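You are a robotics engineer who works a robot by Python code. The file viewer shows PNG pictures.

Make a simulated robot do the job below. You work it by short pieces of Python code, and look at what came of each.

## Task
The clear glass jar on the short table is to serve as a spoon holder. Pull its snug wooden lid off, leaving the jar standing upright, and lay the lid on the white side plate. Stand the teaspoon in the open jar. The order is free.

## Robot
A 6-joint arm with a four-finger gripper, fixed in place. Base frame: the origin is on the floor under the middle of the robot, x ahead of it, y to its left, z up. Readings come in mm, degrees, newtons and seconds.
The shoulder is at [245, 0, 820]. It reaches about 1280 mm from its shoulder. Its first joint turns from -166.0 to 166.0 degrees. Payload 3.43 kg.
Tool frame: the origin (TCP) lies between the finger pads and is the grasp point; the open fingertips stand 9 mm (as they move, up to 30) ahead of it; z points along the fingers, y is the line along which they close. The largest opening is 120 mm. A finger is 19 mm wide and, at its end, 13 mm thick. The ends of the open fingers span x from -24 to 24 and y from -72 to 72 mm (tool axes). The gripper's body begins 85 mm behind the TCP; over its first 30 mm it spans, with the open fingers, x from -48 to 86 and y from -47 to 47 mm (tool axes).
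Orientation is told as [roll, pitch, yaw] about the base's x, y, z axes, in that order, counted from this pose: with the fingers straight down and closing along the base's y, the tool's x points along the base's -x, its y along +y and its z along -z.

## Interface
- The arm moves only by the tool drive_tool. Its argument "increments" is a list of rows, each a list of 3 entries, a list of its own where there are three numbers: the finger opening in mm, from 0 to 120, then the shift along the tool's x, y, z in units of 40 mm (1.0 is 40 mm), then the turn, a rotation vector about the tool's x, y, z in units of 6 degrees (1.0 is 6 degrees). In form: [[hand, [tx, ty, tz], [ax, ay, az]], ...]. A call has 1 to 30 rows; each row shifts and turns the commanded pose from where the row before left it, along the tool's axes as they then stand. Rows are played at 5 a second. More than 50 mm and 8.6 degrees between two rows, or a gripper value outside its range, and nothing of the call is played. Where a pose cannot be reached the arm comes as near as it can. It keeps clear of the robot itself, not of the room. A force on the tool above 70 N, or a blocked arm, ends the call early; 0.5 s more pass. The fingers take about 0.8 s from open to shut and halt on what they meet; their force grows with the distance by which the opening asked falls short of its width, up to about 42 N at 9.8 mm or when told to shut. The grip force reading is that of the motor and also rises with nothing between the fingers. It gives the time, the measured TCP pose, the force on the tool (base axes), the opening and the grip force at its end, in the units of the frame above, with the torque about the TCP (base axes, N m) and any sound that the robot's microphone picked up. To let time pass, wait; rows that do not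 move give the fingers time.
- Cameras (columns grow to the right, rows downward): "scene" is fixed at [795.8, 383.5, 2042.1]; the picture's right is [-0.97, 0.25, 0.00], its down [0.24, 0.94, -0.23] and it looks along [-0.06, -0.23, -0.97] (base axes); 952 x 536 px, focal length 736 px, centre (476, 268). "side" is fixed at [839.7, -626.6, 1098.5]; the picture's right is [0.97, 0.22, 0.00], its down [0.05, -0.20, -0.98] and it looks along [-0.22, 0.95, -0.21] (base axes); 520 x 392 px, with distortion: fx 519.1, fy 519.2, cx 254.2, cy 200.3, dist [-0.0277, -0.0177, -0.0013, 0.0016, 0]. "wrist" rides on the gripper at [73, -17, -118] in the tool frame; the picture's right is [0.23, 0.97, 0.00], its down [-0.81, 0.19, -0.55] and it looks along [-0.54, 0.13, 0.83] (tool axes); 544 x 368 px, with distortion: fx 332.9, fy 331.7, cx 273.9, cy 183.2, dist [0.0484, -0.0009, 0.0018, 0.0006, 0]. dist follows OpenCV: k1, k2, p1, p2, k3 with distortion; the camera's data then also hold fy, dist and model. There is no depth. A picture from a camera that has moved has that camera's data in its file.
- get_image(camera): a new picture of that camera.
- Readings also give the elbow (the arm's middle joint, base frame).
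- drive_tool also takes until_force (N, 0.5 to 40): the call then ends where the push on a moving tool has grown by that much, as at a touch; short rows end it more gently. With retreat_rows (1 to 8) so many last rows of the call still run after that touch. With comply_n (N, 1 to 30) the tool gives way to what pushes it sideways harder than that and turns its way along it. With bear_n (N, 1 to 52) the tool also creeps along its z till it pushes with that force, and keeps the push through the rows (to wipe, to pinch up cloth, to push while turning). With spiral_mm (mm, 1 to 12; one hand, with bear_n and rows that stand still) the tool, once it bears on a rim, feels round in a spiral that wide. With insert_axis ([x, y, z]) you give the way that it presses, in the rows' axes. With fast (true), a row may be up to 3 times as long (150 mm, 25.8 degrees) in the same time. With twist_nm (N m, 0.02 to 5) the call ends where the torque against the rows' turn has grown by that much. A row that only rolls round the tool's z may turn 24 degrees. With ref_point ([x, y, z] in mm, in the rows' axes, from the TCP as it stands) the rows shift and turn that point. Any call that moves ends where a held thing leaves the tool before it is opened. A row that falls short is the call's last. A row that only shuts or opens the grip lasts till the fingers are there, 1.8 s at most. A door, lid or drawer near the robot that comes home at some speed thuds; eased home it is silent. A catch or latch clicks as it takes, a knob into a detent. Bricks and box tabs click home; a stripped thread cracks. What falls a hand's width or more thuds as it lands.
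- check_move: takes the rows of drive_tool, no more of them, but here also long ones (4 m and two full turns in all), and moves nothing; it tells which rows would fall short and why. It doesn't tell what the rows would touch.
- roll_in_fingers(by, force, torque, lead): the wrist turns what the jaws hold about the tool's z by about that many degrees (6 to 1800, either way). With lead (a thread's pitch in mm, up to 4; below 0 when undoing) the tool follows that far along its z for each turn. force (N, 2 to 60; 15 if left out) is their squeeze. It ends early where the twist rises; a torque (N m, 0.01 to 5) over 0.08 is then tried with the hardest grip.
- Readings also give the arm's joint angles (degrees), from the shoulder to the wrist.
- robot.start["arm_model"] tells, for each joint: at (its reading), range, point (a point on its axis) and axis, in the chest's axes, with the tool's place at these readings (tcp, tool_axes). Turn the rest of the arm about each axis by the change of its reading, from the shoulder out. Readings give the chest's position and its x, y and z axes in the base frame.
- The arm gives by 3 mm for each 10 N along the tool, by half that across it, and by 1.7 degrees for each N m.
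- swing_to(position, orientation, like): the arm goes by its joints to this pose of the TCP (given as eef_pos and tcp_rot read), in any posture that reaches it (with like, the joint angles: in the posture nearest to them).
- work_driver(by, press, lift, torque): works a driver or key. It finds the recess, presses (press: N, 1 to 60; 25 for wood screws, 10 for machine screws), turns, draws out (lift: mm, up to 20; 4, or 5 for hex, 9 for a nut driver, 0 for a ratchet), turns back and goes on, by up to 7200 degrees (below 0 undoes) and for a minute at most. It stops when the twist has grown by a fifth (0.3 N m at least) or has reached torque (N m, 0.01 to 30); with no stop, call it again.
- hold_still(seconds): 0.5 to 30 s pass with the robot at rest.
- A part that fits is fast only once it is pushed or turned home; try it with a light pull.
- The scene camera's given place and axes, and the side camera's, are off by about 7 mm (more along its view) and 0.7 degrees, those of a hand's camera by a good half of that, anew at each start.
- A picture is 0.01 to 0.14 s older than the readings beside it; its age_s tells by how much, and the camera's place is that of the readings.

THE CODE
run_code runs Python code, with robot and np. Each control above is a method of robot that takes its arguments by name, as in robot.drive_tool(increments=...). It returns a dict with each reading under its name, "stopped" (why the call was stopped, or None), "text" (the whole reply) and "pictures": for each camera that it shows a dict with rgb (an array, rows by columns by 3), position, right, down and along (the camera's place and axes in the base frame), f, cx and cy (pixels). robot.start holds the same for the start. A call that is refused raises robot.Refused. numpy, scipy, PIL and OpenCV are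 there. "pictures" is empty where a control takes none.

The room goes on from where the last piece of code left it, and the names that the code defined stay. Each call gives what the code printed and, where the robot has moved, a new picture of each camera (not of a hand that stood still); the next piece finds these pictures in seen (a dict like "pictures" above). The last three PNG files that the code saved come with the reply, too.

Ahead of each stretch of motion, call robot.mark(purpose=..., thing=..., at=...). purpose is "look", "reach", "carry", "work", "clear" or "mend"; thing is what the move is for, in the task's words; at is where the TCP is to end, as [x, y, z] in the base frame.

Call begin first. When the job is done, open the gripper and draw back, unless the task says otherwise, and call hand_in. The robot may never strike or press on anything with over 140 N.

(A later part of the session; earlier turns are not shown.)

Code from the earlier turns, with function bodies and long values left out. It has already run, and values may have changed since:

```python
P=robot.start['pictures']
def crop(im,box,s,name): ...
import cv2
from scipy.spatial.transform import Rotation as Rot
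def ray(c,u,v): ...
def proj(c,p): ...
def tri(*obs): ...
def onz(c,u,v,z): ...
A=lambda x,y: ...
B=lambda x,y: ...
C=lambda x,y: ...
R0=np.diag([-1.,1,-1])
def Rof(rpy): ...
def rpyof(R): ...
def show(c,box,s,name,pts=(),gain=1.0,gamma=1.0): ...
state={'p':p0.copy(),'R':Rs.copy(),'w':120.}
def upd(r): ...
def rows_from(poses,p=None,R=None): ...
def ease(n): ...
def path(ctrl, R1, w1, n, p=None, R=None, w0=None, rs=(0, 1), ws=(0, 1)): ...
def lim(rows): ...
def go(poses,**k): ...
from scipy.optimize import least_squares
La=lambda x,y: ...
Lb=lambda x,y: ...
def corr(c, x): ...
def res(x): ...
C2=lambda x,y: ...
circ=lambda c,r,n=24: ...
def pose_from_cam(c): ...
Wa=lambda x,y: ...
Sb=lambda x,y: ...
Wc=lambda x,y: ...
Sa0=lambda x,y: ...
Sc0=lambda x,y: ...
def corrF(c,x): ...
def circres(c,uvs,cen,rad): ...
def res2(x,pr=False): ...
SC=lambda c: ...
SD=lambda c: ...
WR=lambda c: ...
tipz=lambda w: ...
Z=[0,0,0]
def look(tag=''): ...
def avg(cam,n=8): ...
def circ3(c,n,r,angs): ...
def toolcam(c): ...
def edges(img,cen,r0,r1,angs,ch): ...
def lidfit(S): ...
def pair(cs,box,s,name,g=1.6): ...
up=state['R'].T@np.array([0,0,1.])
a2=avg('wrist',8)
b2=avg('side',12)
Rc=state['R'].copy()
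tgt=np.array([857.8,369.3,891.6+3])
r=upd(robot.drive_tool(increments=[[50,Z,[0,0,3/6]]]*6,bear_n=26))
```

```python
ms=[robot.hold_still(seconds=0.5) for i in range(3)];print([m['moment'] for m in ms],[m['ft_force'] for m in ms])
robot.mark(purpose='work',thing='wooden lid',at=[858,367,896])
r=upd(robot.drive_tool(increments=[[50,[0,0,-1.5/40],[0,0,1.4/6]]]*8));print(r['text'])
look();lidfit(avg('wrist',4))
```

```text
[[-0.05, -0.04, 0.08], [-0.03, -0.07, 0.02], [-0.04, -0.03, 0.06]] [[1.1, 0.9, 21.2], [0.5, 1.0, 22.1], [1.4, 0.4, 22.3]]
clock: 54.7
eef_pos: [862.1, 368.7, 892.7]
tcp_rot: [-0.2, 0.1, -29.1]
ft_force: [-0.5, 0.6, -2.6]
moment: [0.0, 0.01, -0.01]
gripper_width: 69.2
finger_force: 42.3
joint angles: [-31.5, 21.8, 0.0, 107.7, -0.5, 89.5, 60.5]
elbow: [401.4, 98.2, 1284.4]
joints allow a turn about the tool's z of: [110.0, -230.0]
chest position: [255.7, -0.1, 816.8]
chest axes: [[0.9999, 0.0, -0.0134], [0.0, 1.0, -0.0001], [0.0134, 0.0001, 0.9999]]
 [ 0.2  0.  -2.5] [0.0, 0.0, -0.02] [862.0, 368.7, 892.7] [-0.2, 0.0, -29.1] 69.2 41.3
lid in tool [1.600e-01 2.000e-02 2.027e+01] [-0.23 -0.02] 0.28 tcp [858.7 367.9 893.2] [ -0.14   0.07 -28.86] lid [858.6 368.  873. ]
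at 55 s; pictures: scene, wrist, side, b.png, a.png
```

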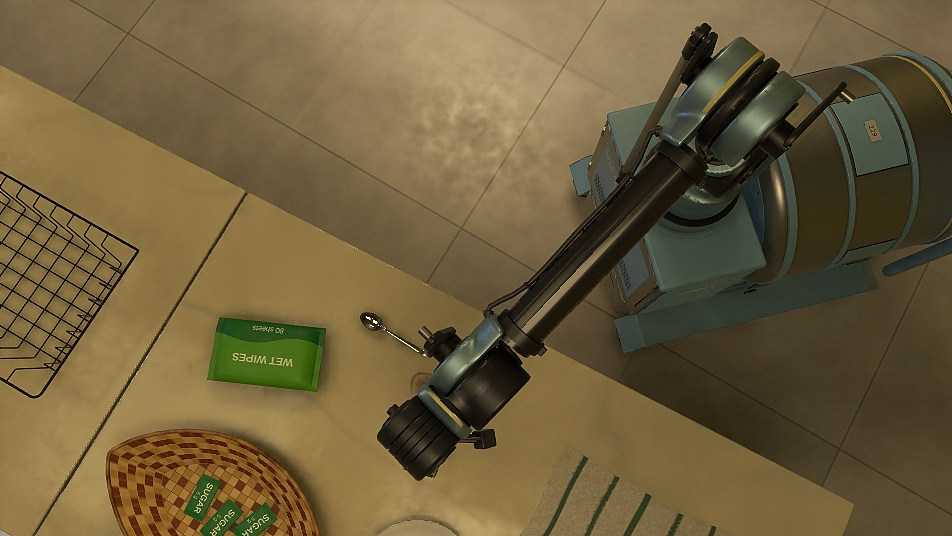

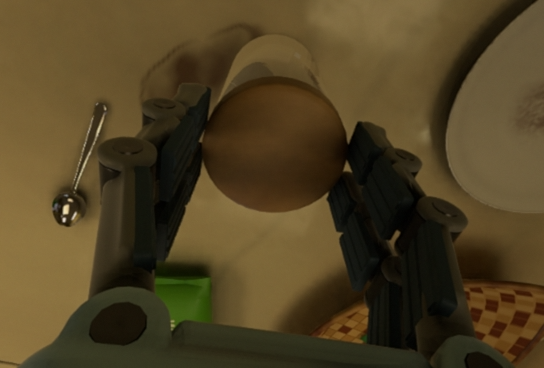

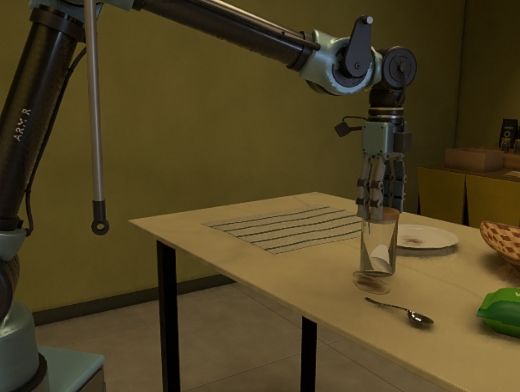

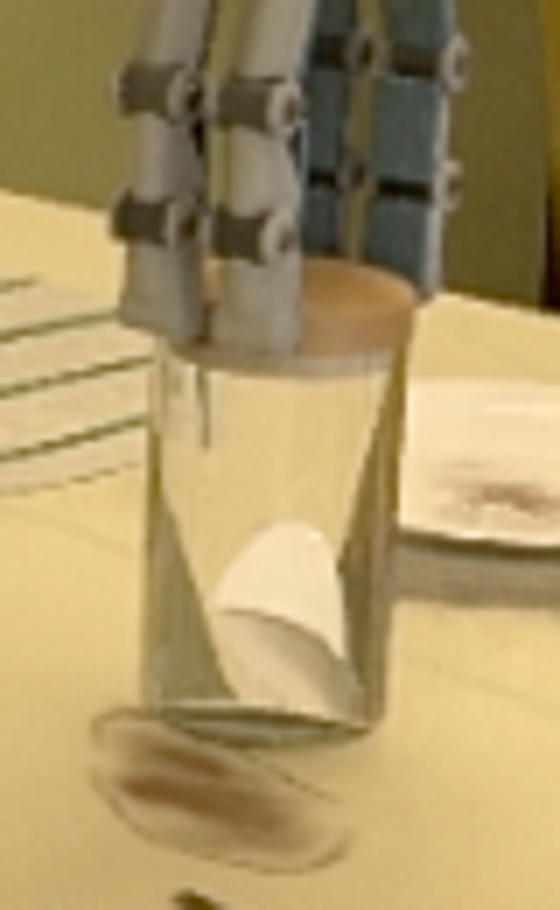

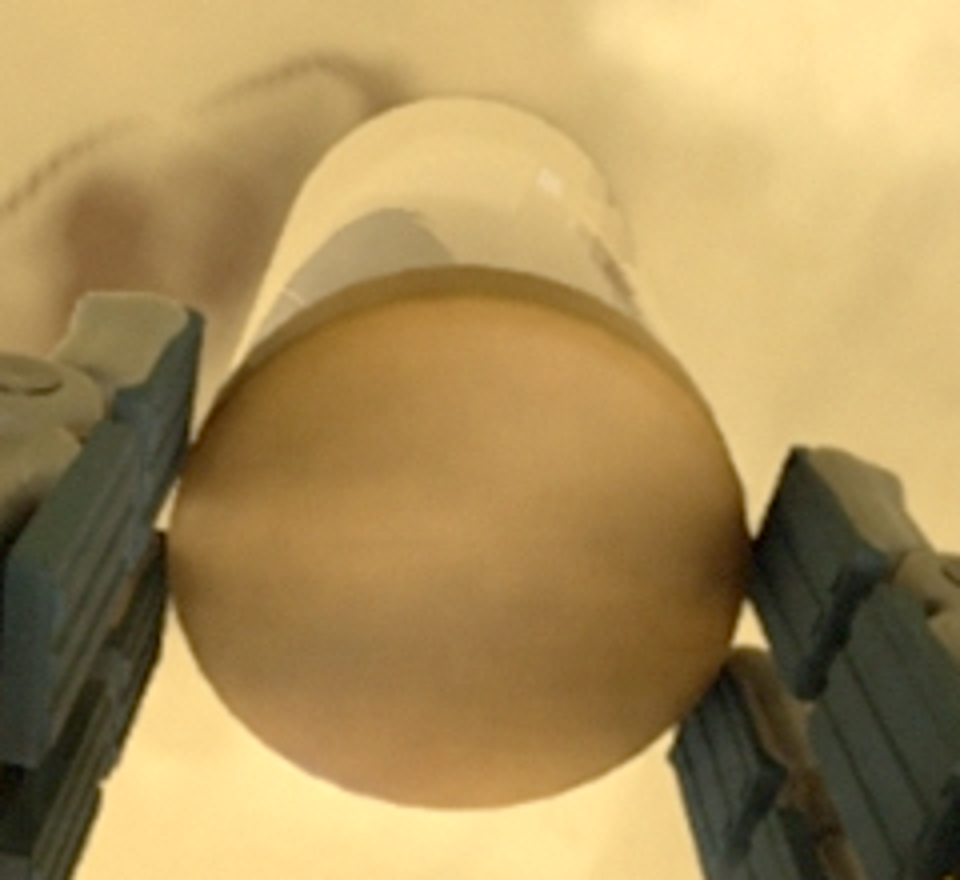

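```python
def Rside(h,pitch=0.):
    # fingers point along heading h, pitched down by pitch, camera on top
    h=np.radians(h);a=np.radians(pitch)
    z=np.array([np.cos(h)*np.cos(a),np.sin(h)*np.cos(a),-np.sin(a)]);x=np.array([np.cos(h)*np.sin(a),np.sin(h)*np.sin(a),np.cos(a)])
    return np.stack([x,np.cross(z,x),z],1)
def ik(p,R):
    w=np.array(p)-243*R[:,2];d=w-np.array([246,0,820.]);hd=np.arctan2(d[1],d[0]);r=np.hypot(d[0],d[1])-100;zz=d[2]
    D=np.hypot(r,zz);e=np.arctan2(zz,r)+np.arccos((498**2+D**2-442**2)/(2*498*D));el=498*np.array([np.cos(e),np.sin(e)])
    j4=np.degrees(np.arctan2(r-el[0],zz-el[1]))
    Q=Rot.from_euler('z',-hd).as_matrix()@R;z=Q[:,2]
    j6=np.arccos(z[0]);j5=np.arctan2(z[1],-z[2])
    Q0=Rot.from_euler('x',j5).as_matrix()@Rot.from_euler('y',j6-np.pi/2).as_matrix()@R0
    q=Q0.T@Q;j7=np.arctan2(q[1,0],q[0,0])
    return np.round([-np.degrees(hd),90-np.degrees(e),j4,np.degrees(j5),np.degrees(j6),np.degrees(j7)],0),w.round()
print(ik(state['p'],state['R']),state['last']['joint angles'])
def handpts(w):
    t=tipz(w);o=[]
    for s in(-1,1):
        for x in(-24,-12,0,12,24):
            for z in np.linspace(t-55,t,9):
                o+=[(x,s*w/2,z),(x,s*(w/2+20),z)]
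            for f in np.linspace(0,1,5):o+=[(x,s*(w/2*(1-f)+16*f),(t-55)*(1-f)-85*f)]
    for x in np.linspace(-50,90,8):
        for y in np.linspace(-48,48,5):
            for z in(-85,-120,-150):o.append((x,y,z))
    for x in(-50,0,50):
        for y in(-50,0,50):
            for z in(-190,-243,-290):o.append((x,y,z))
    return np.array(o,float)
def clear(ps,jc,top=872,rad=35):
    out=[]
    for q,Q,w in ps:
        H=handpts(w)@Q.T+q;dr=np.hypot(*(H[:,:2]-jc[:2]).T)-rad;dz=H[:,2]-top
        d=np.where((dr>0)&(dz>0),np.hypot(dr,dz),np.maximum(dr,dz));out.append((round(d.min()),round(H[:,2].min()-748)))
    return out
jc=np.array([859.3,368.2])
H=70;hv=np.array([np.cos(np.radians(H)),np.sin(np.radians(H)),0])
pc=np.array([860,368.2,893.]);Rc=state['R'].copy()
pd=pc+[0,0,-2.6]
pre=np.r_[jc,834]-hv*35
ps=[(pc+[0,0,-1.4],Rc,50),(pd,Rc,50),(pd,Rc,80),(pd+[0,0,4],Rc,95)]+path([pd+[0,0,60],np.r_[jc,960]-hv*50,np.r_[jc,870]-hv*75,pre],Rside(H),100,22,p=pd+[0,0,4],R=Rc,w0=95,rs=(0.03,0.95))
rows=rows_from(ps,pc,Rc);print(lim(rows));print(clear(ps,jc))
for q,Q,w in ps[3::3]+ps[-1:]:print(q.round(),*ik(q,Q))
print(robot.check_move(increments=rows)['text'])
```

```text
(array([-31.,  24., 109.,  -0.,  90.,  60.]), array([ 862.,  369., 1136.])) [-31.5, 21.7, 0.0, 107.7, -0.5, 89.5, 60.5]
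(np.float64(10.3), np.float64(7.8))
[(-10, 114), (-10, 113), (5, 117), (12, 126), (13, 129), (15, 132), (18, 134), (21, 136), (25, 139), (30, 141), (34, 143), (38, 140), (40, 133), (35, 123), (27, 114), (21, 104), (18, 96), (15, 88), (13, 82), (14, 77), (15, 67), (16, 56), (18, 48), (19, 41), (18, 38), (18, 36)]
[860. 368. 894.] [-31.  23. 108.  -0.  90.  60.] [ 860.  369. 1137.]
[860. 367. 907.] [-29.  22. 107.   5.  89.  62.] [ 867.  348. 1149.]
[857. 359. 927.] [-24.  20. 107.  18.  87.  65.] [ 876.  285. 1157.]
[848. 335. 928.] [-17.  17. 113.  36.  85.  69.] [ 869.  194. 1125.]
[842. 321. 902.] [-12.  17. 125.  54.  81.  75.] [ 845.  123. 1042.]
[841. 319. 873.] [ -9.  22. 139.  71.  74.  83.] [811.  90. 949.]
[843. 325. 849.] [-10.  28. 152.  84.  65.  88.] [778.  92. 872.]
[847. 333. 836.] [-11.  31. 158.  90.  59.  90.] [763. 105. 836.]
[847. 335. 834.] [-12.  32. 158.  90.  58.  90.] [764. 107. 834.]
every row is in reach
at 55 s; pictures: scene, wrist, side
```

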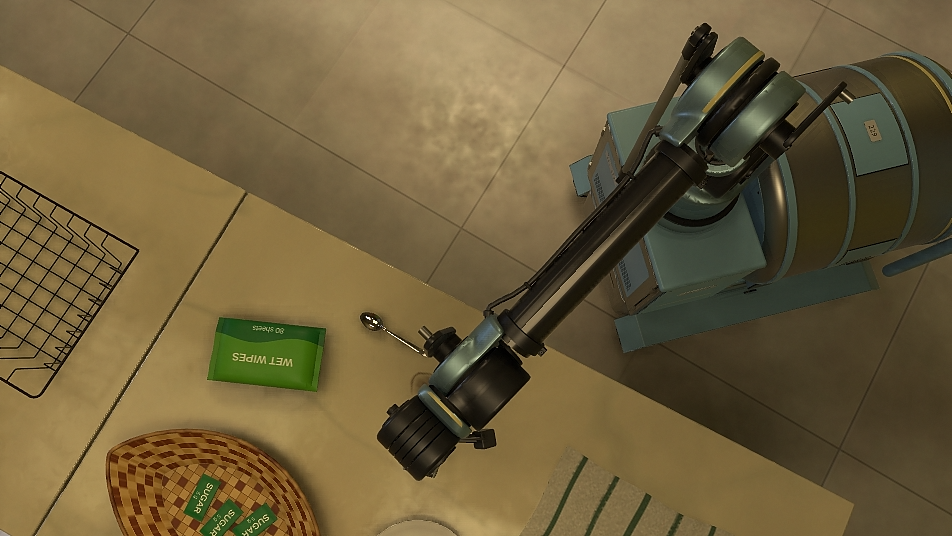

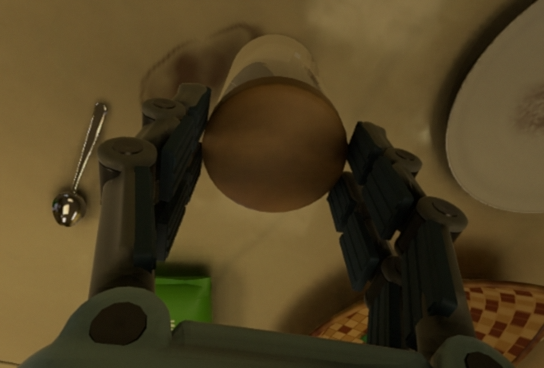

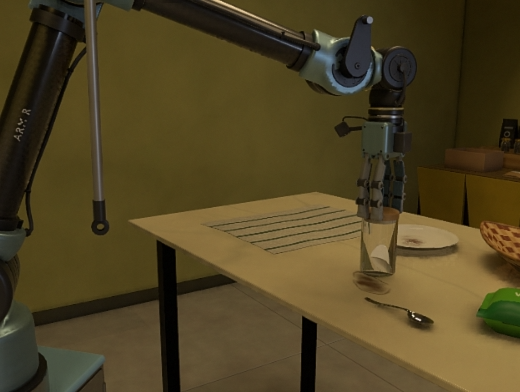

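```python
state['p']=pc.copy()
ps=[(pc+[0,0,-1.4],Rc,50),(pd,Rc,50),(pd,Rc,80),(pd+[0,0,4],Rc,100)]+path([pd+[0,0,60],np.r_[jc,965]-hv*50,np.r_[jc,875]-hv*80,pre],Rside(H),100,24,p=pd+[0,0,4],R=Rc,w0=100,rs=(0.03,0.95))
robot.mark(purpose='reach',thing='glass jar, under the wooden lid',at=[float(v) for v in pre.round()])
r=go(ps)
```

```text
clock: 61.6
eef_pos: [846.9, 334.3, 834.3]
tcp_rot: [27.5, 90.1, -82.4]
ft_force: [0.4, -0.2, 0.3]
moment: [-0.05, -0.01, 0.02]
gripper_width: 99.9
finger_force: 0.1
joint angles: [-11.8, 29.8, 0.0, 157.2, 90.3, 58.3, 89.1]
elbow: [485.3, 48.3, 1254.7]
joints allow a turn about the tool's z of: [80.0, -260.0]
chest position: [255.6, -0.1, 816.8]
chest axes: [[0.9999, 0.0, -0.0133], [0.0, 1.0, 0.0], [0.0133, 0.0, 0.9999]]
at 62 s; pictures: scene, wrist, side
```

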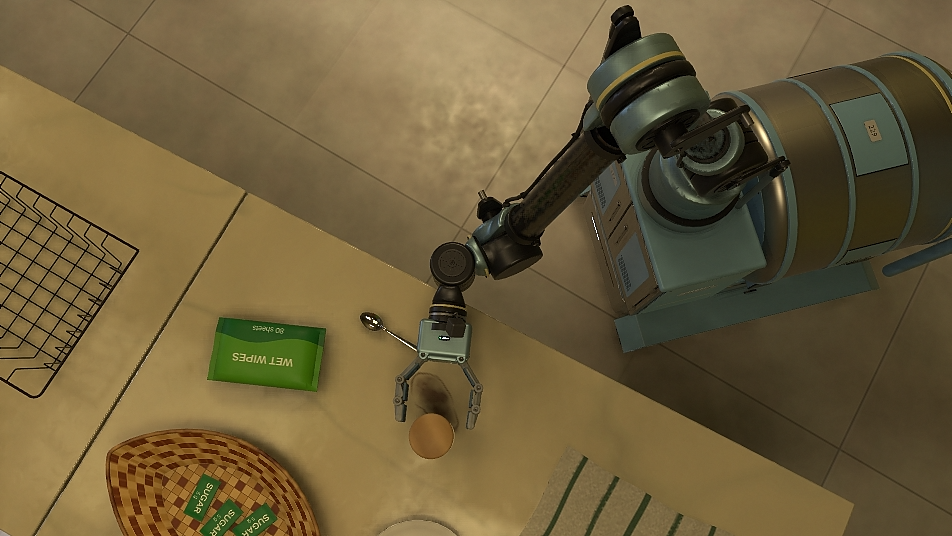

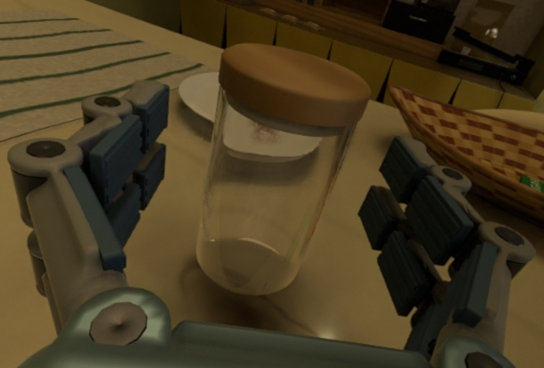

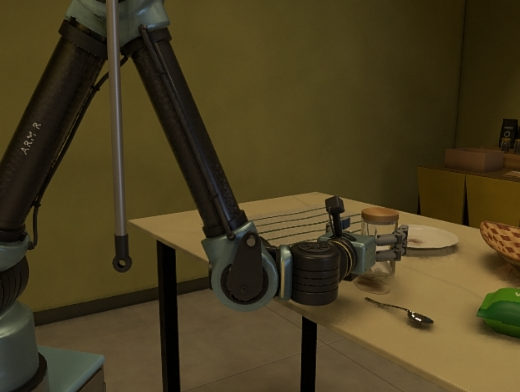

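```python
a3=avg('wrist',10);c3,p3,R3=toolcam(a3);print(p3,np.degrees(Rot.from_matrix(Rside(H).T@R3).as_rotvec()))
T=np.linspace(0,2*np.pi,36,endpoint=False)
pts=list(circ3([*jc,871.5],[0,0,1],34.25,T))+list(circ3([*jc,859.5],[0,0,1],34.25,T))+list(circ3([*jc,749],[0,0,1],32.5,T))
show(WR(a3),(180,25,390,165),6,'a.png',[],2.2,.7)
show(WR(a3),(170,25,400,310),4,'b.png',pts,2.2,.7)
```

```text
[846.17634136 335.79176234 837.07886643] [ 0.13529804  0.20136675 -0.01385483]
at 62 s; pictures: a.png, b.png
```

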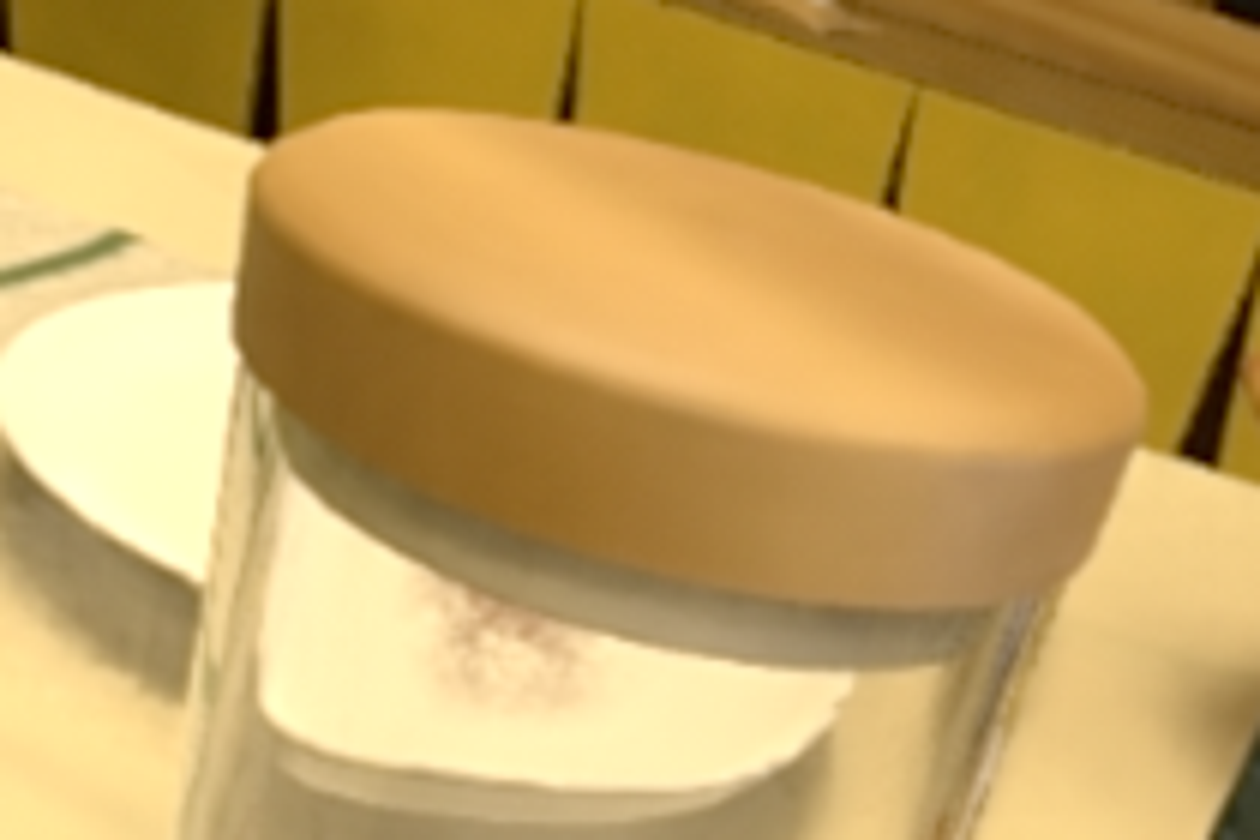

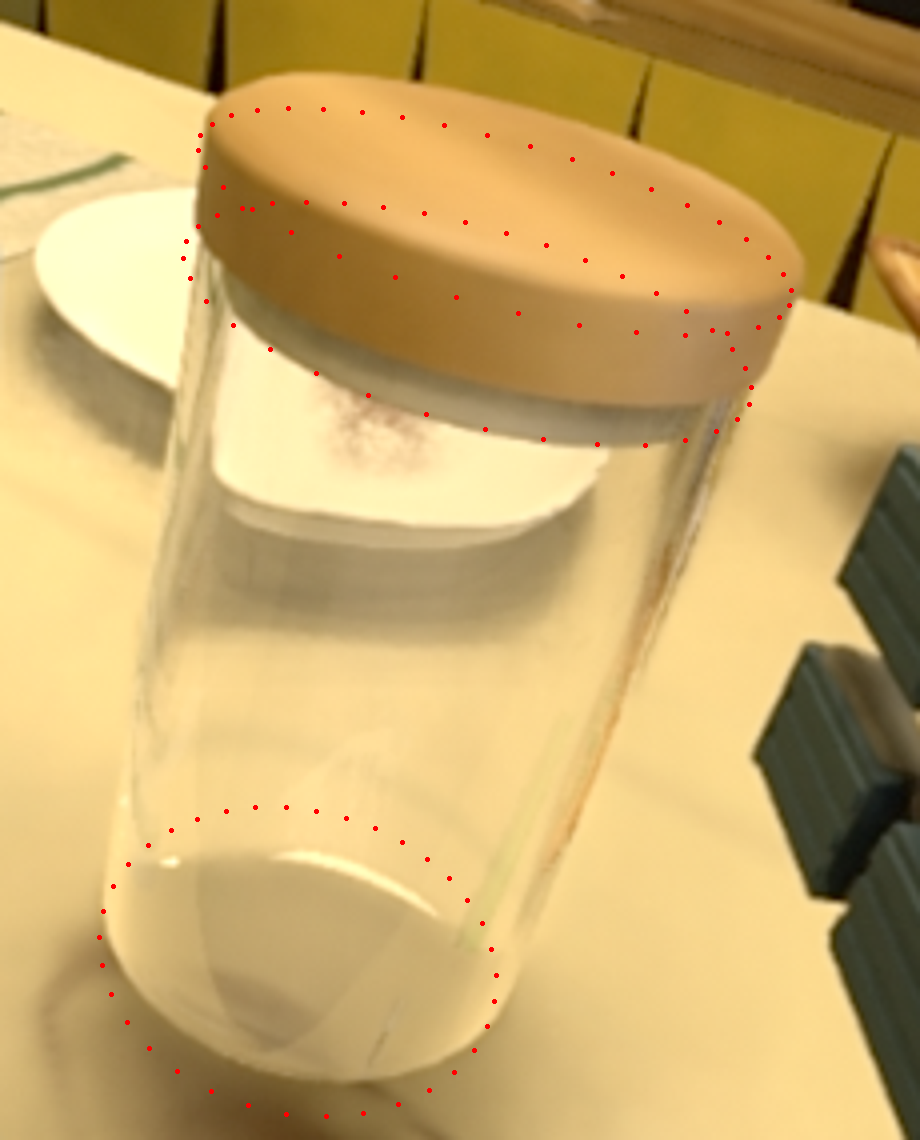

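```python
Q6=lambda x,y:(180+x/6-.5,25+y/6-.5);Q4=lambda x,y:(170+x/4-.5,25+y/4-.5)
T7=np.linspace(0,2*np.pi,720,endpoint=False)
def ring(c,n,r):
    n=np.array(n,float);n/=np.linalg.norm(n);a=np.cross([0,1,0],n);a/=np.linalg.norm(a);b=np.cross(n,a)
    return np.array(c)+r*(np.outer(np.cos(T7),a)+np.outer(np.sin(T7),b))
def dcurve(Qp,uv):
    i=np.argmin(np.linalg.norm(Qp-uv,axis=1));t=Qp[(i+1)%720]-Qp[i-1];t/=np.linalg.norm(t);dd=np.array(uv)-Qp[i];return dd[0]*t[1]-dd[1]*t[0]
def linedist(c,uv,p,n):
    o,d=ray(c,*uv);m=np.cross(d,n);return abs((p-o)@m)/np.linalg.norm(m)
topP=[Q6(*q) for q in[(400,108),(570,123),(890,208),(1100,338),(300,132)]]
botP=[Q6(*q) for q in[(300,422),(450,507),(650,577),(900,610),(1020,598)]]
sideP=[Q6(*q) for q in[(247,200),(233,320),(1135,450),(1085,558)]]
jarP=[Q6(*q) for q in[(238,372),(201,690),(1060,597),(975,835)]]+[Q4(*q) for q in[(107,880),(527,950)]]
baseP=[Q4(*q) for q in[(330,1081),(180,1020),(470,1045)]]
nU=R3.T@np.array([0,0,1.])
def rr(x):
    cb=x[:3];th=x[3];rj=x[4];hj=x[5];n=nU+np.array([0,x[6],x[7]]);n/=np.linalg.norm(n);RL=34.25
    o=[dcurve(proj(c3,ring(cb+n*th,n,RL-.7)),uv) for uv in topP]+[dcurve(proj(c3,ring(cb,n,RL)),uv) for uv in botP]
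    o+=[(linedist(c3,uv,cb,n)-RL)*2 for uv in sideP]+[(linedist(c3,uv,cb,n)-rj)*2 for uv in jarP]+[dcurve(proj(c3,ring(cb-n*hj,n,rj-1)),uv) for uv in baseP]
    return np.r_[o,x[6:]*100]
s=least_squares(rr,[26,0,35,12,33,110,0,0]);print(s.x.round(2),np.degrees(s.x[6:]),s.fun.round(1));print(p3+R3@s.x[:3],state['p']+R3@s.x[:3])
print([round(linedist(c3,uv,s.x[:3],nU),2) for uv in sideP+jarP])
jarT=s.x[:3].copy()
# table edge
c_=SC(P['scene'])
for uv in[(247,193),(430,285),(620,382),(853,503)]:print(onz(c_,*uv,749))
show(SD(avg('side',6)),(260,230,520,392),5,'a.png',[],2,.7)
```

```text
[ 2.6380e+01  2.1000e+00  3.6240e+01  1.1970e+01  3.3600e+01  1.0835e+02
 -0.0000e+00 -1.0000e-02] [-0.21532898 -0.4282493 ] [-0.8 -1.  -1.1  2.   0.8 -0.   0.  -0.3  0.2  0.2  0.6  0.4  0.3 -0.5
 -0.1 -1.2 -0.5  1.1  0.7 -0.4 -0.3  1.  -1.2 -0.4 -0.7]
[860.42914767 369.0736968  863.58943595] [861.1528063  367.58193446 860.81056952]
[np.float64(34.61), np.float64(34.44), np.float64(34.4), np.float64(34.0), np.float64(33.54), np.float64(32.86), np.float64(33.36), np.float64(34.18), np.float64(33.48), np.float64(33.48)]
[1096.4 -142.1  749. ]
[807.9 107.1 749. ]
[525.5 354.  749. ]
[201.6 641.3 749. ]
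at 62 s; pictures: a.png
```

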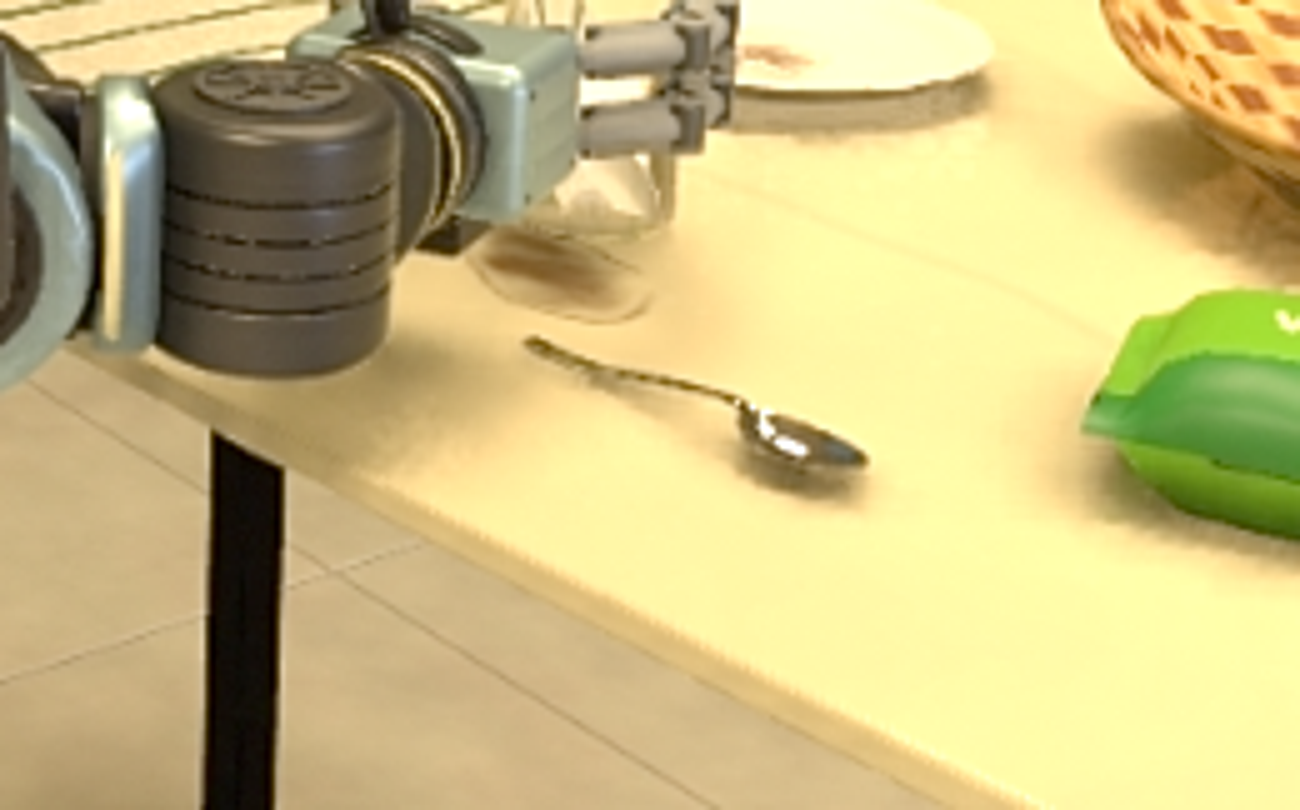

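```python
d=np.array([0.0,2.1,22.7])
robot.mark(purpose='reach',thing='glass jar, under the wooden lid',at=[float(v) for v in (state['p']+R3@d).round()])
fr=np.diff(np.r_[0,ease(5)])
rows=[[w,[float(v) for v in d*f/40],Z] for w,f in zip([95,88,82,77,73],fr)]+[[70,Z,Z],[66.3,Z,Z],[66.3,Z,Z]]
r=upd(robot.drive_tool(increments=rows));state['w']=66.3;print(r['text'])
def sidefit_img(name='a.png'):
    a=avg('wrist',8);show(a,(150,35,420,215),5,name,[],2.2,.7);return a
r=robot.hold_still(seconds=0.8);print(r['text']);F1=np.array(r['mean force'] if 'mean force' in r else r['ft_force'])
a4=sidefit_img()
```

```text
clock: 63.6
eef_pos: [857.1, 355.4, 834.5]
tcp_rot: [46.4, 89.7, -63.6]
ft_force: [0.8, 0.1, 0.1]
mean force: [0.13, -0.21, -0.42]
moment: [-0.06, 0.07, 0.06]
gripper_width: 67.7
finger_force: 6.5
joint angles: [-13.7, 30.5, 0.0, 155.8, 90.1, 56.4, 89.0]
elbow: [491.7, 60.6, 1246.7]
joints allow a turn about the tool's z of: [80.0, -260.0]
chest position: [255.7, -0.1, 816.8]
chest axes: [[0.9999, 0.0, -0.0134], [0.0, 1.0, 0.0], [0.0134, 0.0, 0.9999]]
clock: 64.4
eef_pos: [857.1, 355.5, 834.5]
tcp_rot: [47.9, 89.7, -61.8]
ft_force: [-0.2, -1.5, 0.6]
mean force: [0.21, -0.38, 0.08]
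moment: [-0.02, 0.04, -0.01]
gripper_width: 67.7
finger_force: 6.4
joint angles: [-13.7, 30.5, 0.0, 155.8, 90.1, 56.4, 89.0]
elbow: [491.7, 60.6, 1246.7]
chest position: [255.7, -0.1, 816.8]
chest axes: [[0.9999, 0.0, -0.0134], [0.0, 1.0, 0.0], [0.0134, 0.0, 0.9999]]
at 64 s; pictures: scene, wrist, side, a.png
```

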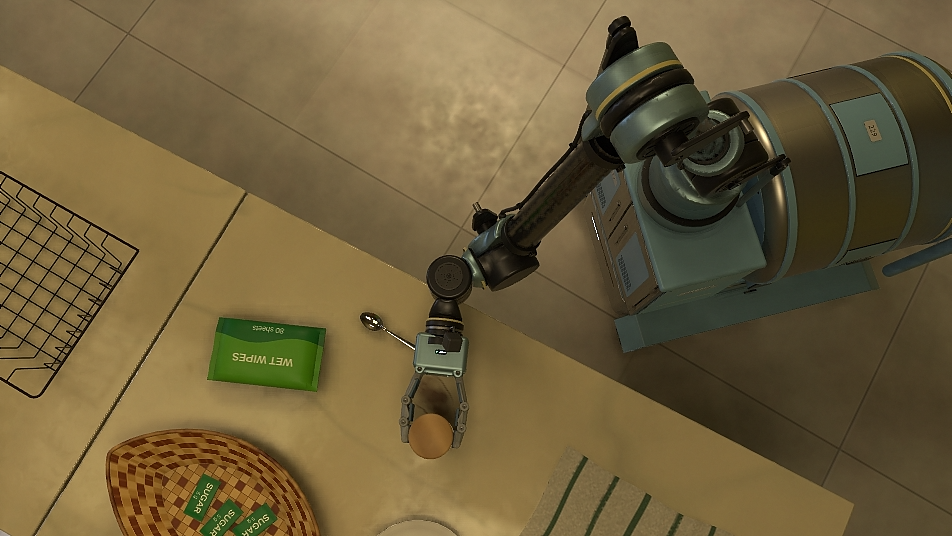

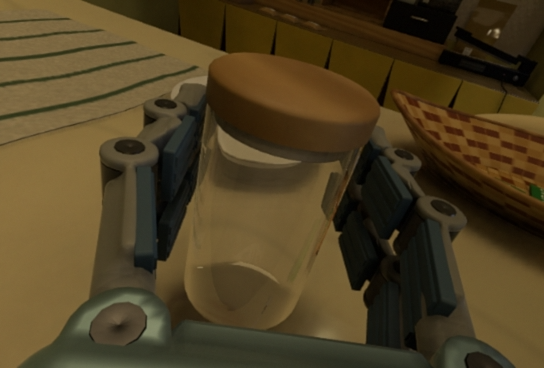

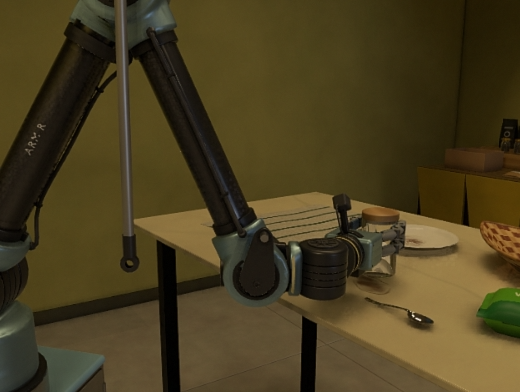

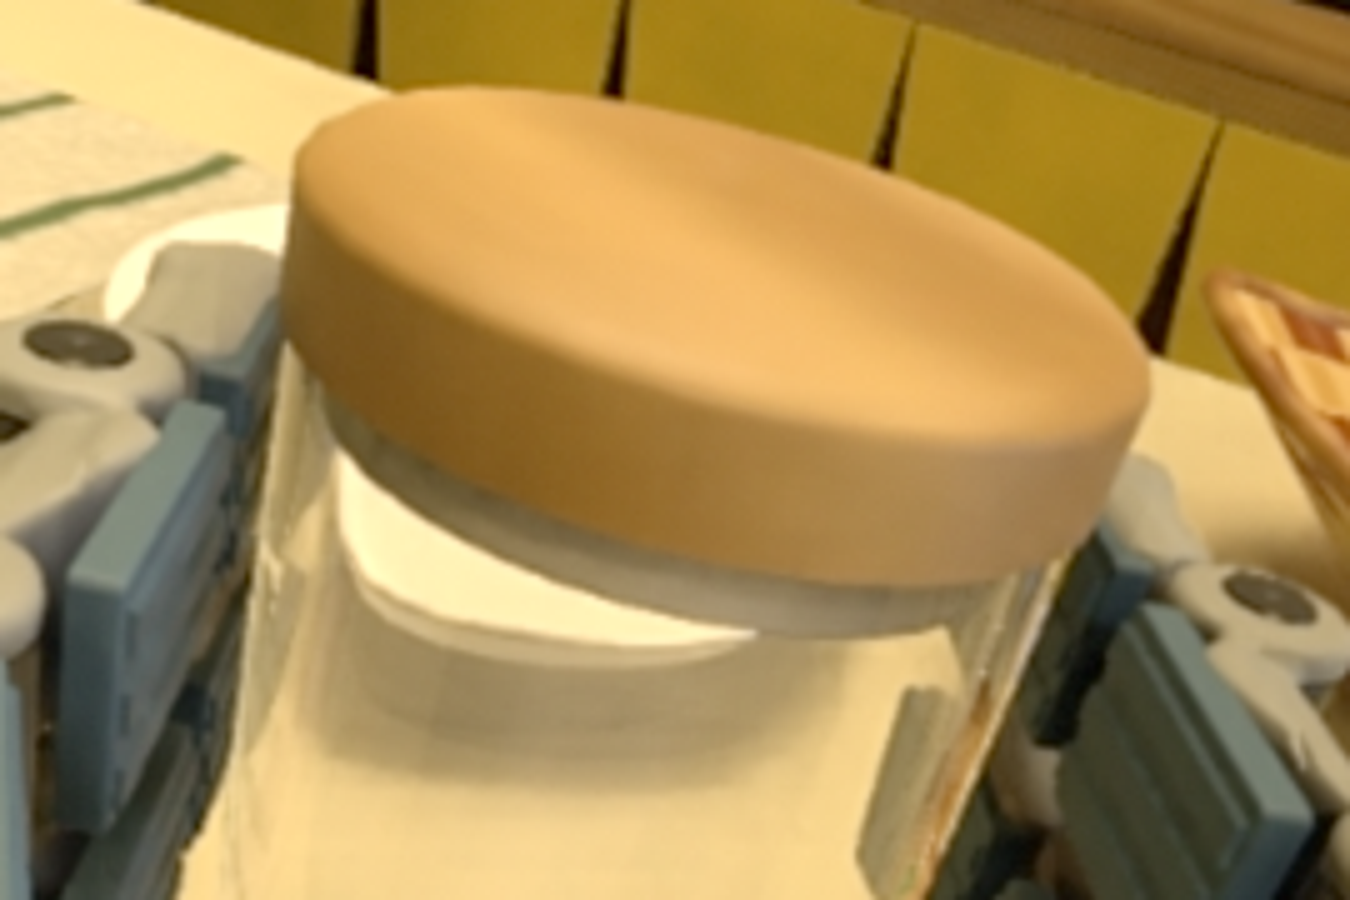

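```python
Q5=lambda x,y:(150+x/5-.5,35+y/5-.5)
def track(a,b,box):
    # subpixel shift of a patch between two pictures
    g=lambda c:cv2.cvtColor(np.float32(c['rgb']),cv2.COLOR_RGB2GRAY)
    t=g(a)[box[1]:box[3],box[0]:box[2]];M=np.float32([[1,0,box[0]],[0,1,box[1]]])
    m=cv2.matchTemplate(g(b),t,cv2.TM_CCOEFF_NORMED);_,_,_,l=cv2.minMaxLoc(m);M[:,2]=l
    _,M=cv2.findTransformECC(t,g(b),M,cv2.MOTION_TRANSLATION,(3,100,1e-5));return (M[:,2]-box[:2]).round(2)
robot.mark(purpose='work',thing='wooden lid',at=[857,355.5,838])
r=upd(robot.drive_tool(increments=[[67.6,Z,Z]]*2+[[67.6,[1.0/40,0,0],Z]]*4));state['w']=67.6;print(r['text'])
r=robot.hold_still(seconds=1.0);upd(r);print(r['text'])
a5=sidefit_img();print('lid shift px',track(a4,a5,(255,115,335,160)))
```

```text
clock: 66.0
eef_pos: [857.8, 354.9, 838.1]
tcp_rot: [-175.7, 89.8, 74.4]
ft_force: [0.2, -0.5, -1.9]
moment: [-0.04, -0.01, 0.01]
gripper_width: 67.7
finger_force: 0.5
joint angles: [-13.7, 30.4, 0.0, 155.6, 90.6, 56.4, 89.0]
elbow: [488.7, 59.3, 1250.8]
joints allow a turn about the tool's z of: [80.0, -260.0]
chest position: [255.7, -0.1, 816.8]
chest axes: [[0.9999, 0.0, -0.0134], [0.0, 1.0, -0.0001], [0.0134, 0.0001, 0.9999]]
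clock: 67.0
eef_pos: [857.8, 354.8, 838.1]
tcp_rot: [-175.2, 89.8, 74.9]
ft_force: [0.2, 0.6, -2.5]
mean force: [-0.17, -0.03, -1.78]
moment: [-0.01, 0.04, 0.03]
gripper_width: 67.7
finger_force: 0.9
joint angles: [-13.7, 30.4, 0.0, 155.6, 90.6, 56.4, 89.0]
elbow: [488.7, 59.3, 1250.8]
chest position: [255.7, -0.1, 816.8]
chest axes: [[0.9999, 0.0, -0.0134], [0.0, 1.0, -0.0001], [0.0134, 0.0001, 0.9999]]
lid shift px [-3.52  5.98]
at 67 s; pictures: scene, wrist, side, a.png
```

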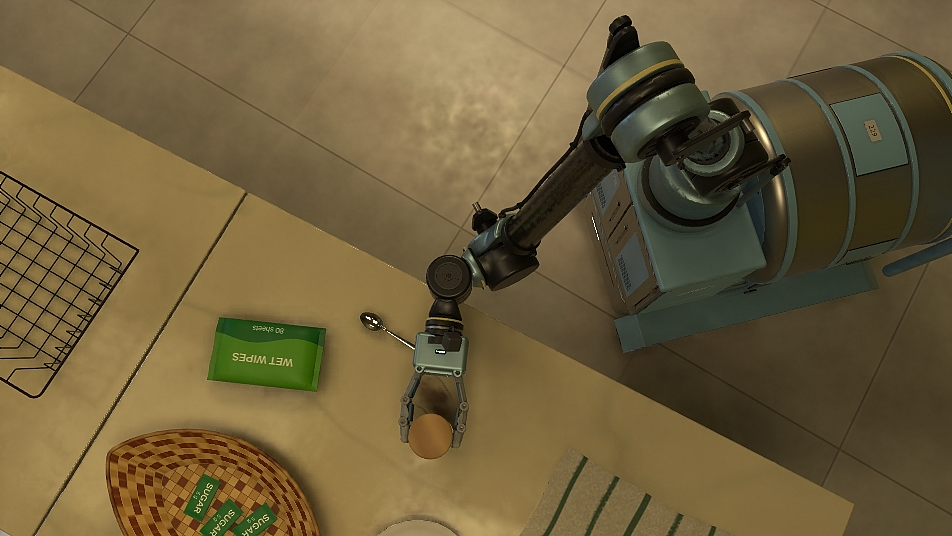

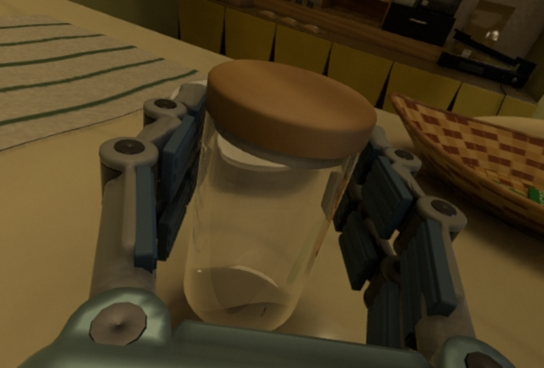

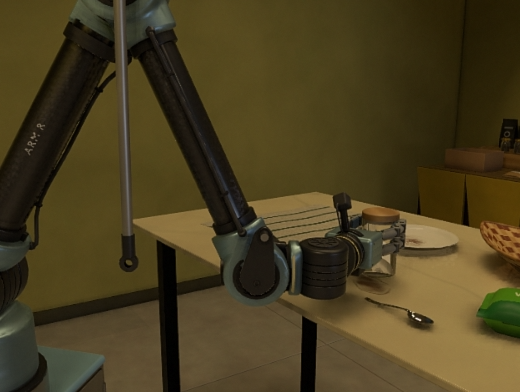

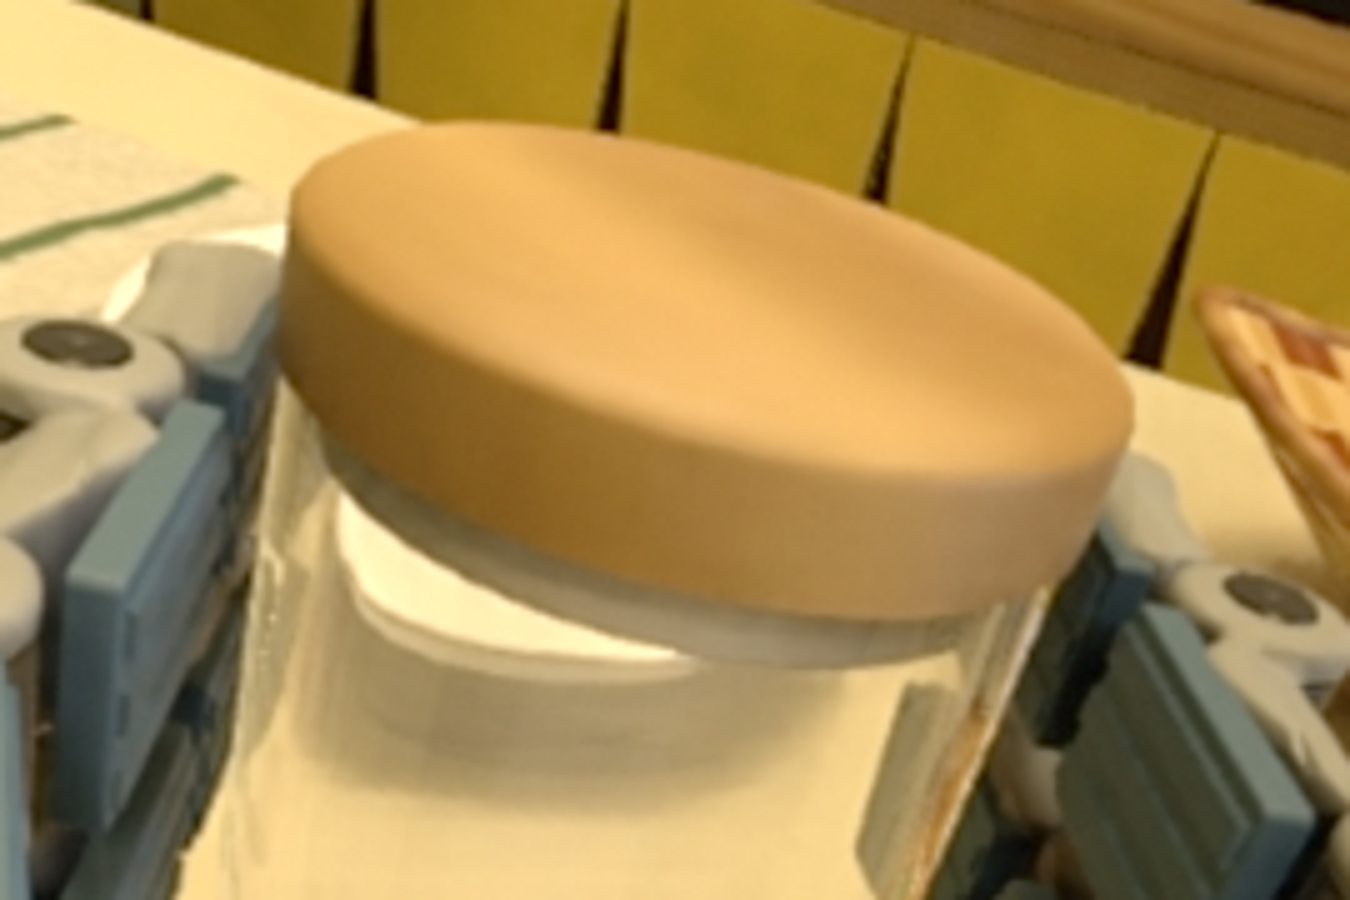

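```python
robot.mark(purpose='work',thing='wooden lid',at=[858,355,836])
r=upd(robot.drive_tool(increments=[[50,Z,Z]]*2));state['w']=50;print(r['gripper_width'],r['finger_force'],r['ft_force'])
a6=avg('wrist',6)
r=upd(robot.drive_tool(increments=[[50,[-1/40,0,0],Z]]*2+[[50,Z,Z]]*2+[[50,Z,[0,-0.8/6,0]]]*8,bear_n=12,insert_axis=[-1,0,0],ref_point=[0,0,6]));print(r['text'])
r=robot.hold_still(seconds=1.0);upd(r);print(r['text'])
def rep(r):
    R=Rof(r['tcp_rot']);print('tool F',(R.T@np.array(r.get('mean force',r['ft_force']))).round(1),'M',(R.T@np.array(r['moment'])).round(2),'pitch',np.degrees(np.arcsin(-R[2,2])).round(1),'roll',np.degrees(np.arcsin(R[2,1])).round(1))
rep(r)
a7=sidefit_img();print('lid shift px',track(a6,a7,(255,120,335,165)),track(a5,a6,(255,120,335,165)))
pair([a6,a7],(170,40,400,340),3,'b.png',2.2)
```

```text
67.2 40.3 [-0.6, 0.5, 0.9]
clock: 70.6
eef_pos: [856.9, 355.7, 839.1]
tcp_rot: [0.8, 84.9, -109.3]
ft_force: [2.1, 3.8, 13.0]
moment: [0.63, -0.19, 0.01]
gripper_width: 67.7
finger_force: 40.1
joint angles: [-13.9, 27.5, 0.0, 152.6, 84.3, 56.0, 92.4]
elbow: [466.6, 55.9, 1260.6]
joints allow a turn about the tool's z of: [70.0, -260.0]
chest position: [255.3, -0.2, 816.9]
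chest axes: [[0.9999, 0.0, -0.0129], [0.0, 1.0, 0.0001], [0.0129, -0.0001, 0.9999]]
clock: 71.6
eef_pos: [856.8, 355.6, 839.1]
tcp_rot: [0.7, 84.9, -109.6]
ft_force: [1.6, 2.4, 12.5]
mean force: [1.24, 2.68, 12.88]
moment: [0.6, -0.14, -0.01]
gripper_width: 67.7
finger_force: 39.9
joint angles: [-13.9, 27.4, 0.0, 152.6, 84.2, 55.9, 92.5]
elbow: [466.6, 55.9, 1260.6]
chest position: [255.4, -0.2, 816.9]
chest axes: [[0.9999, 0.0, -0.013], [0.0, 1.0, 0.0001], [0.013, -0.0001, 0.9999]]
tool F [13.1  0.2  1.8] M [-0.    0.61  0.08] pitch 5.1 roll 0.1
lid shift px [-1.46 10.24] [ 0.06 -0.2 ]
at 72 s; pictures: scene, wrist, side, a.png, b.png
```

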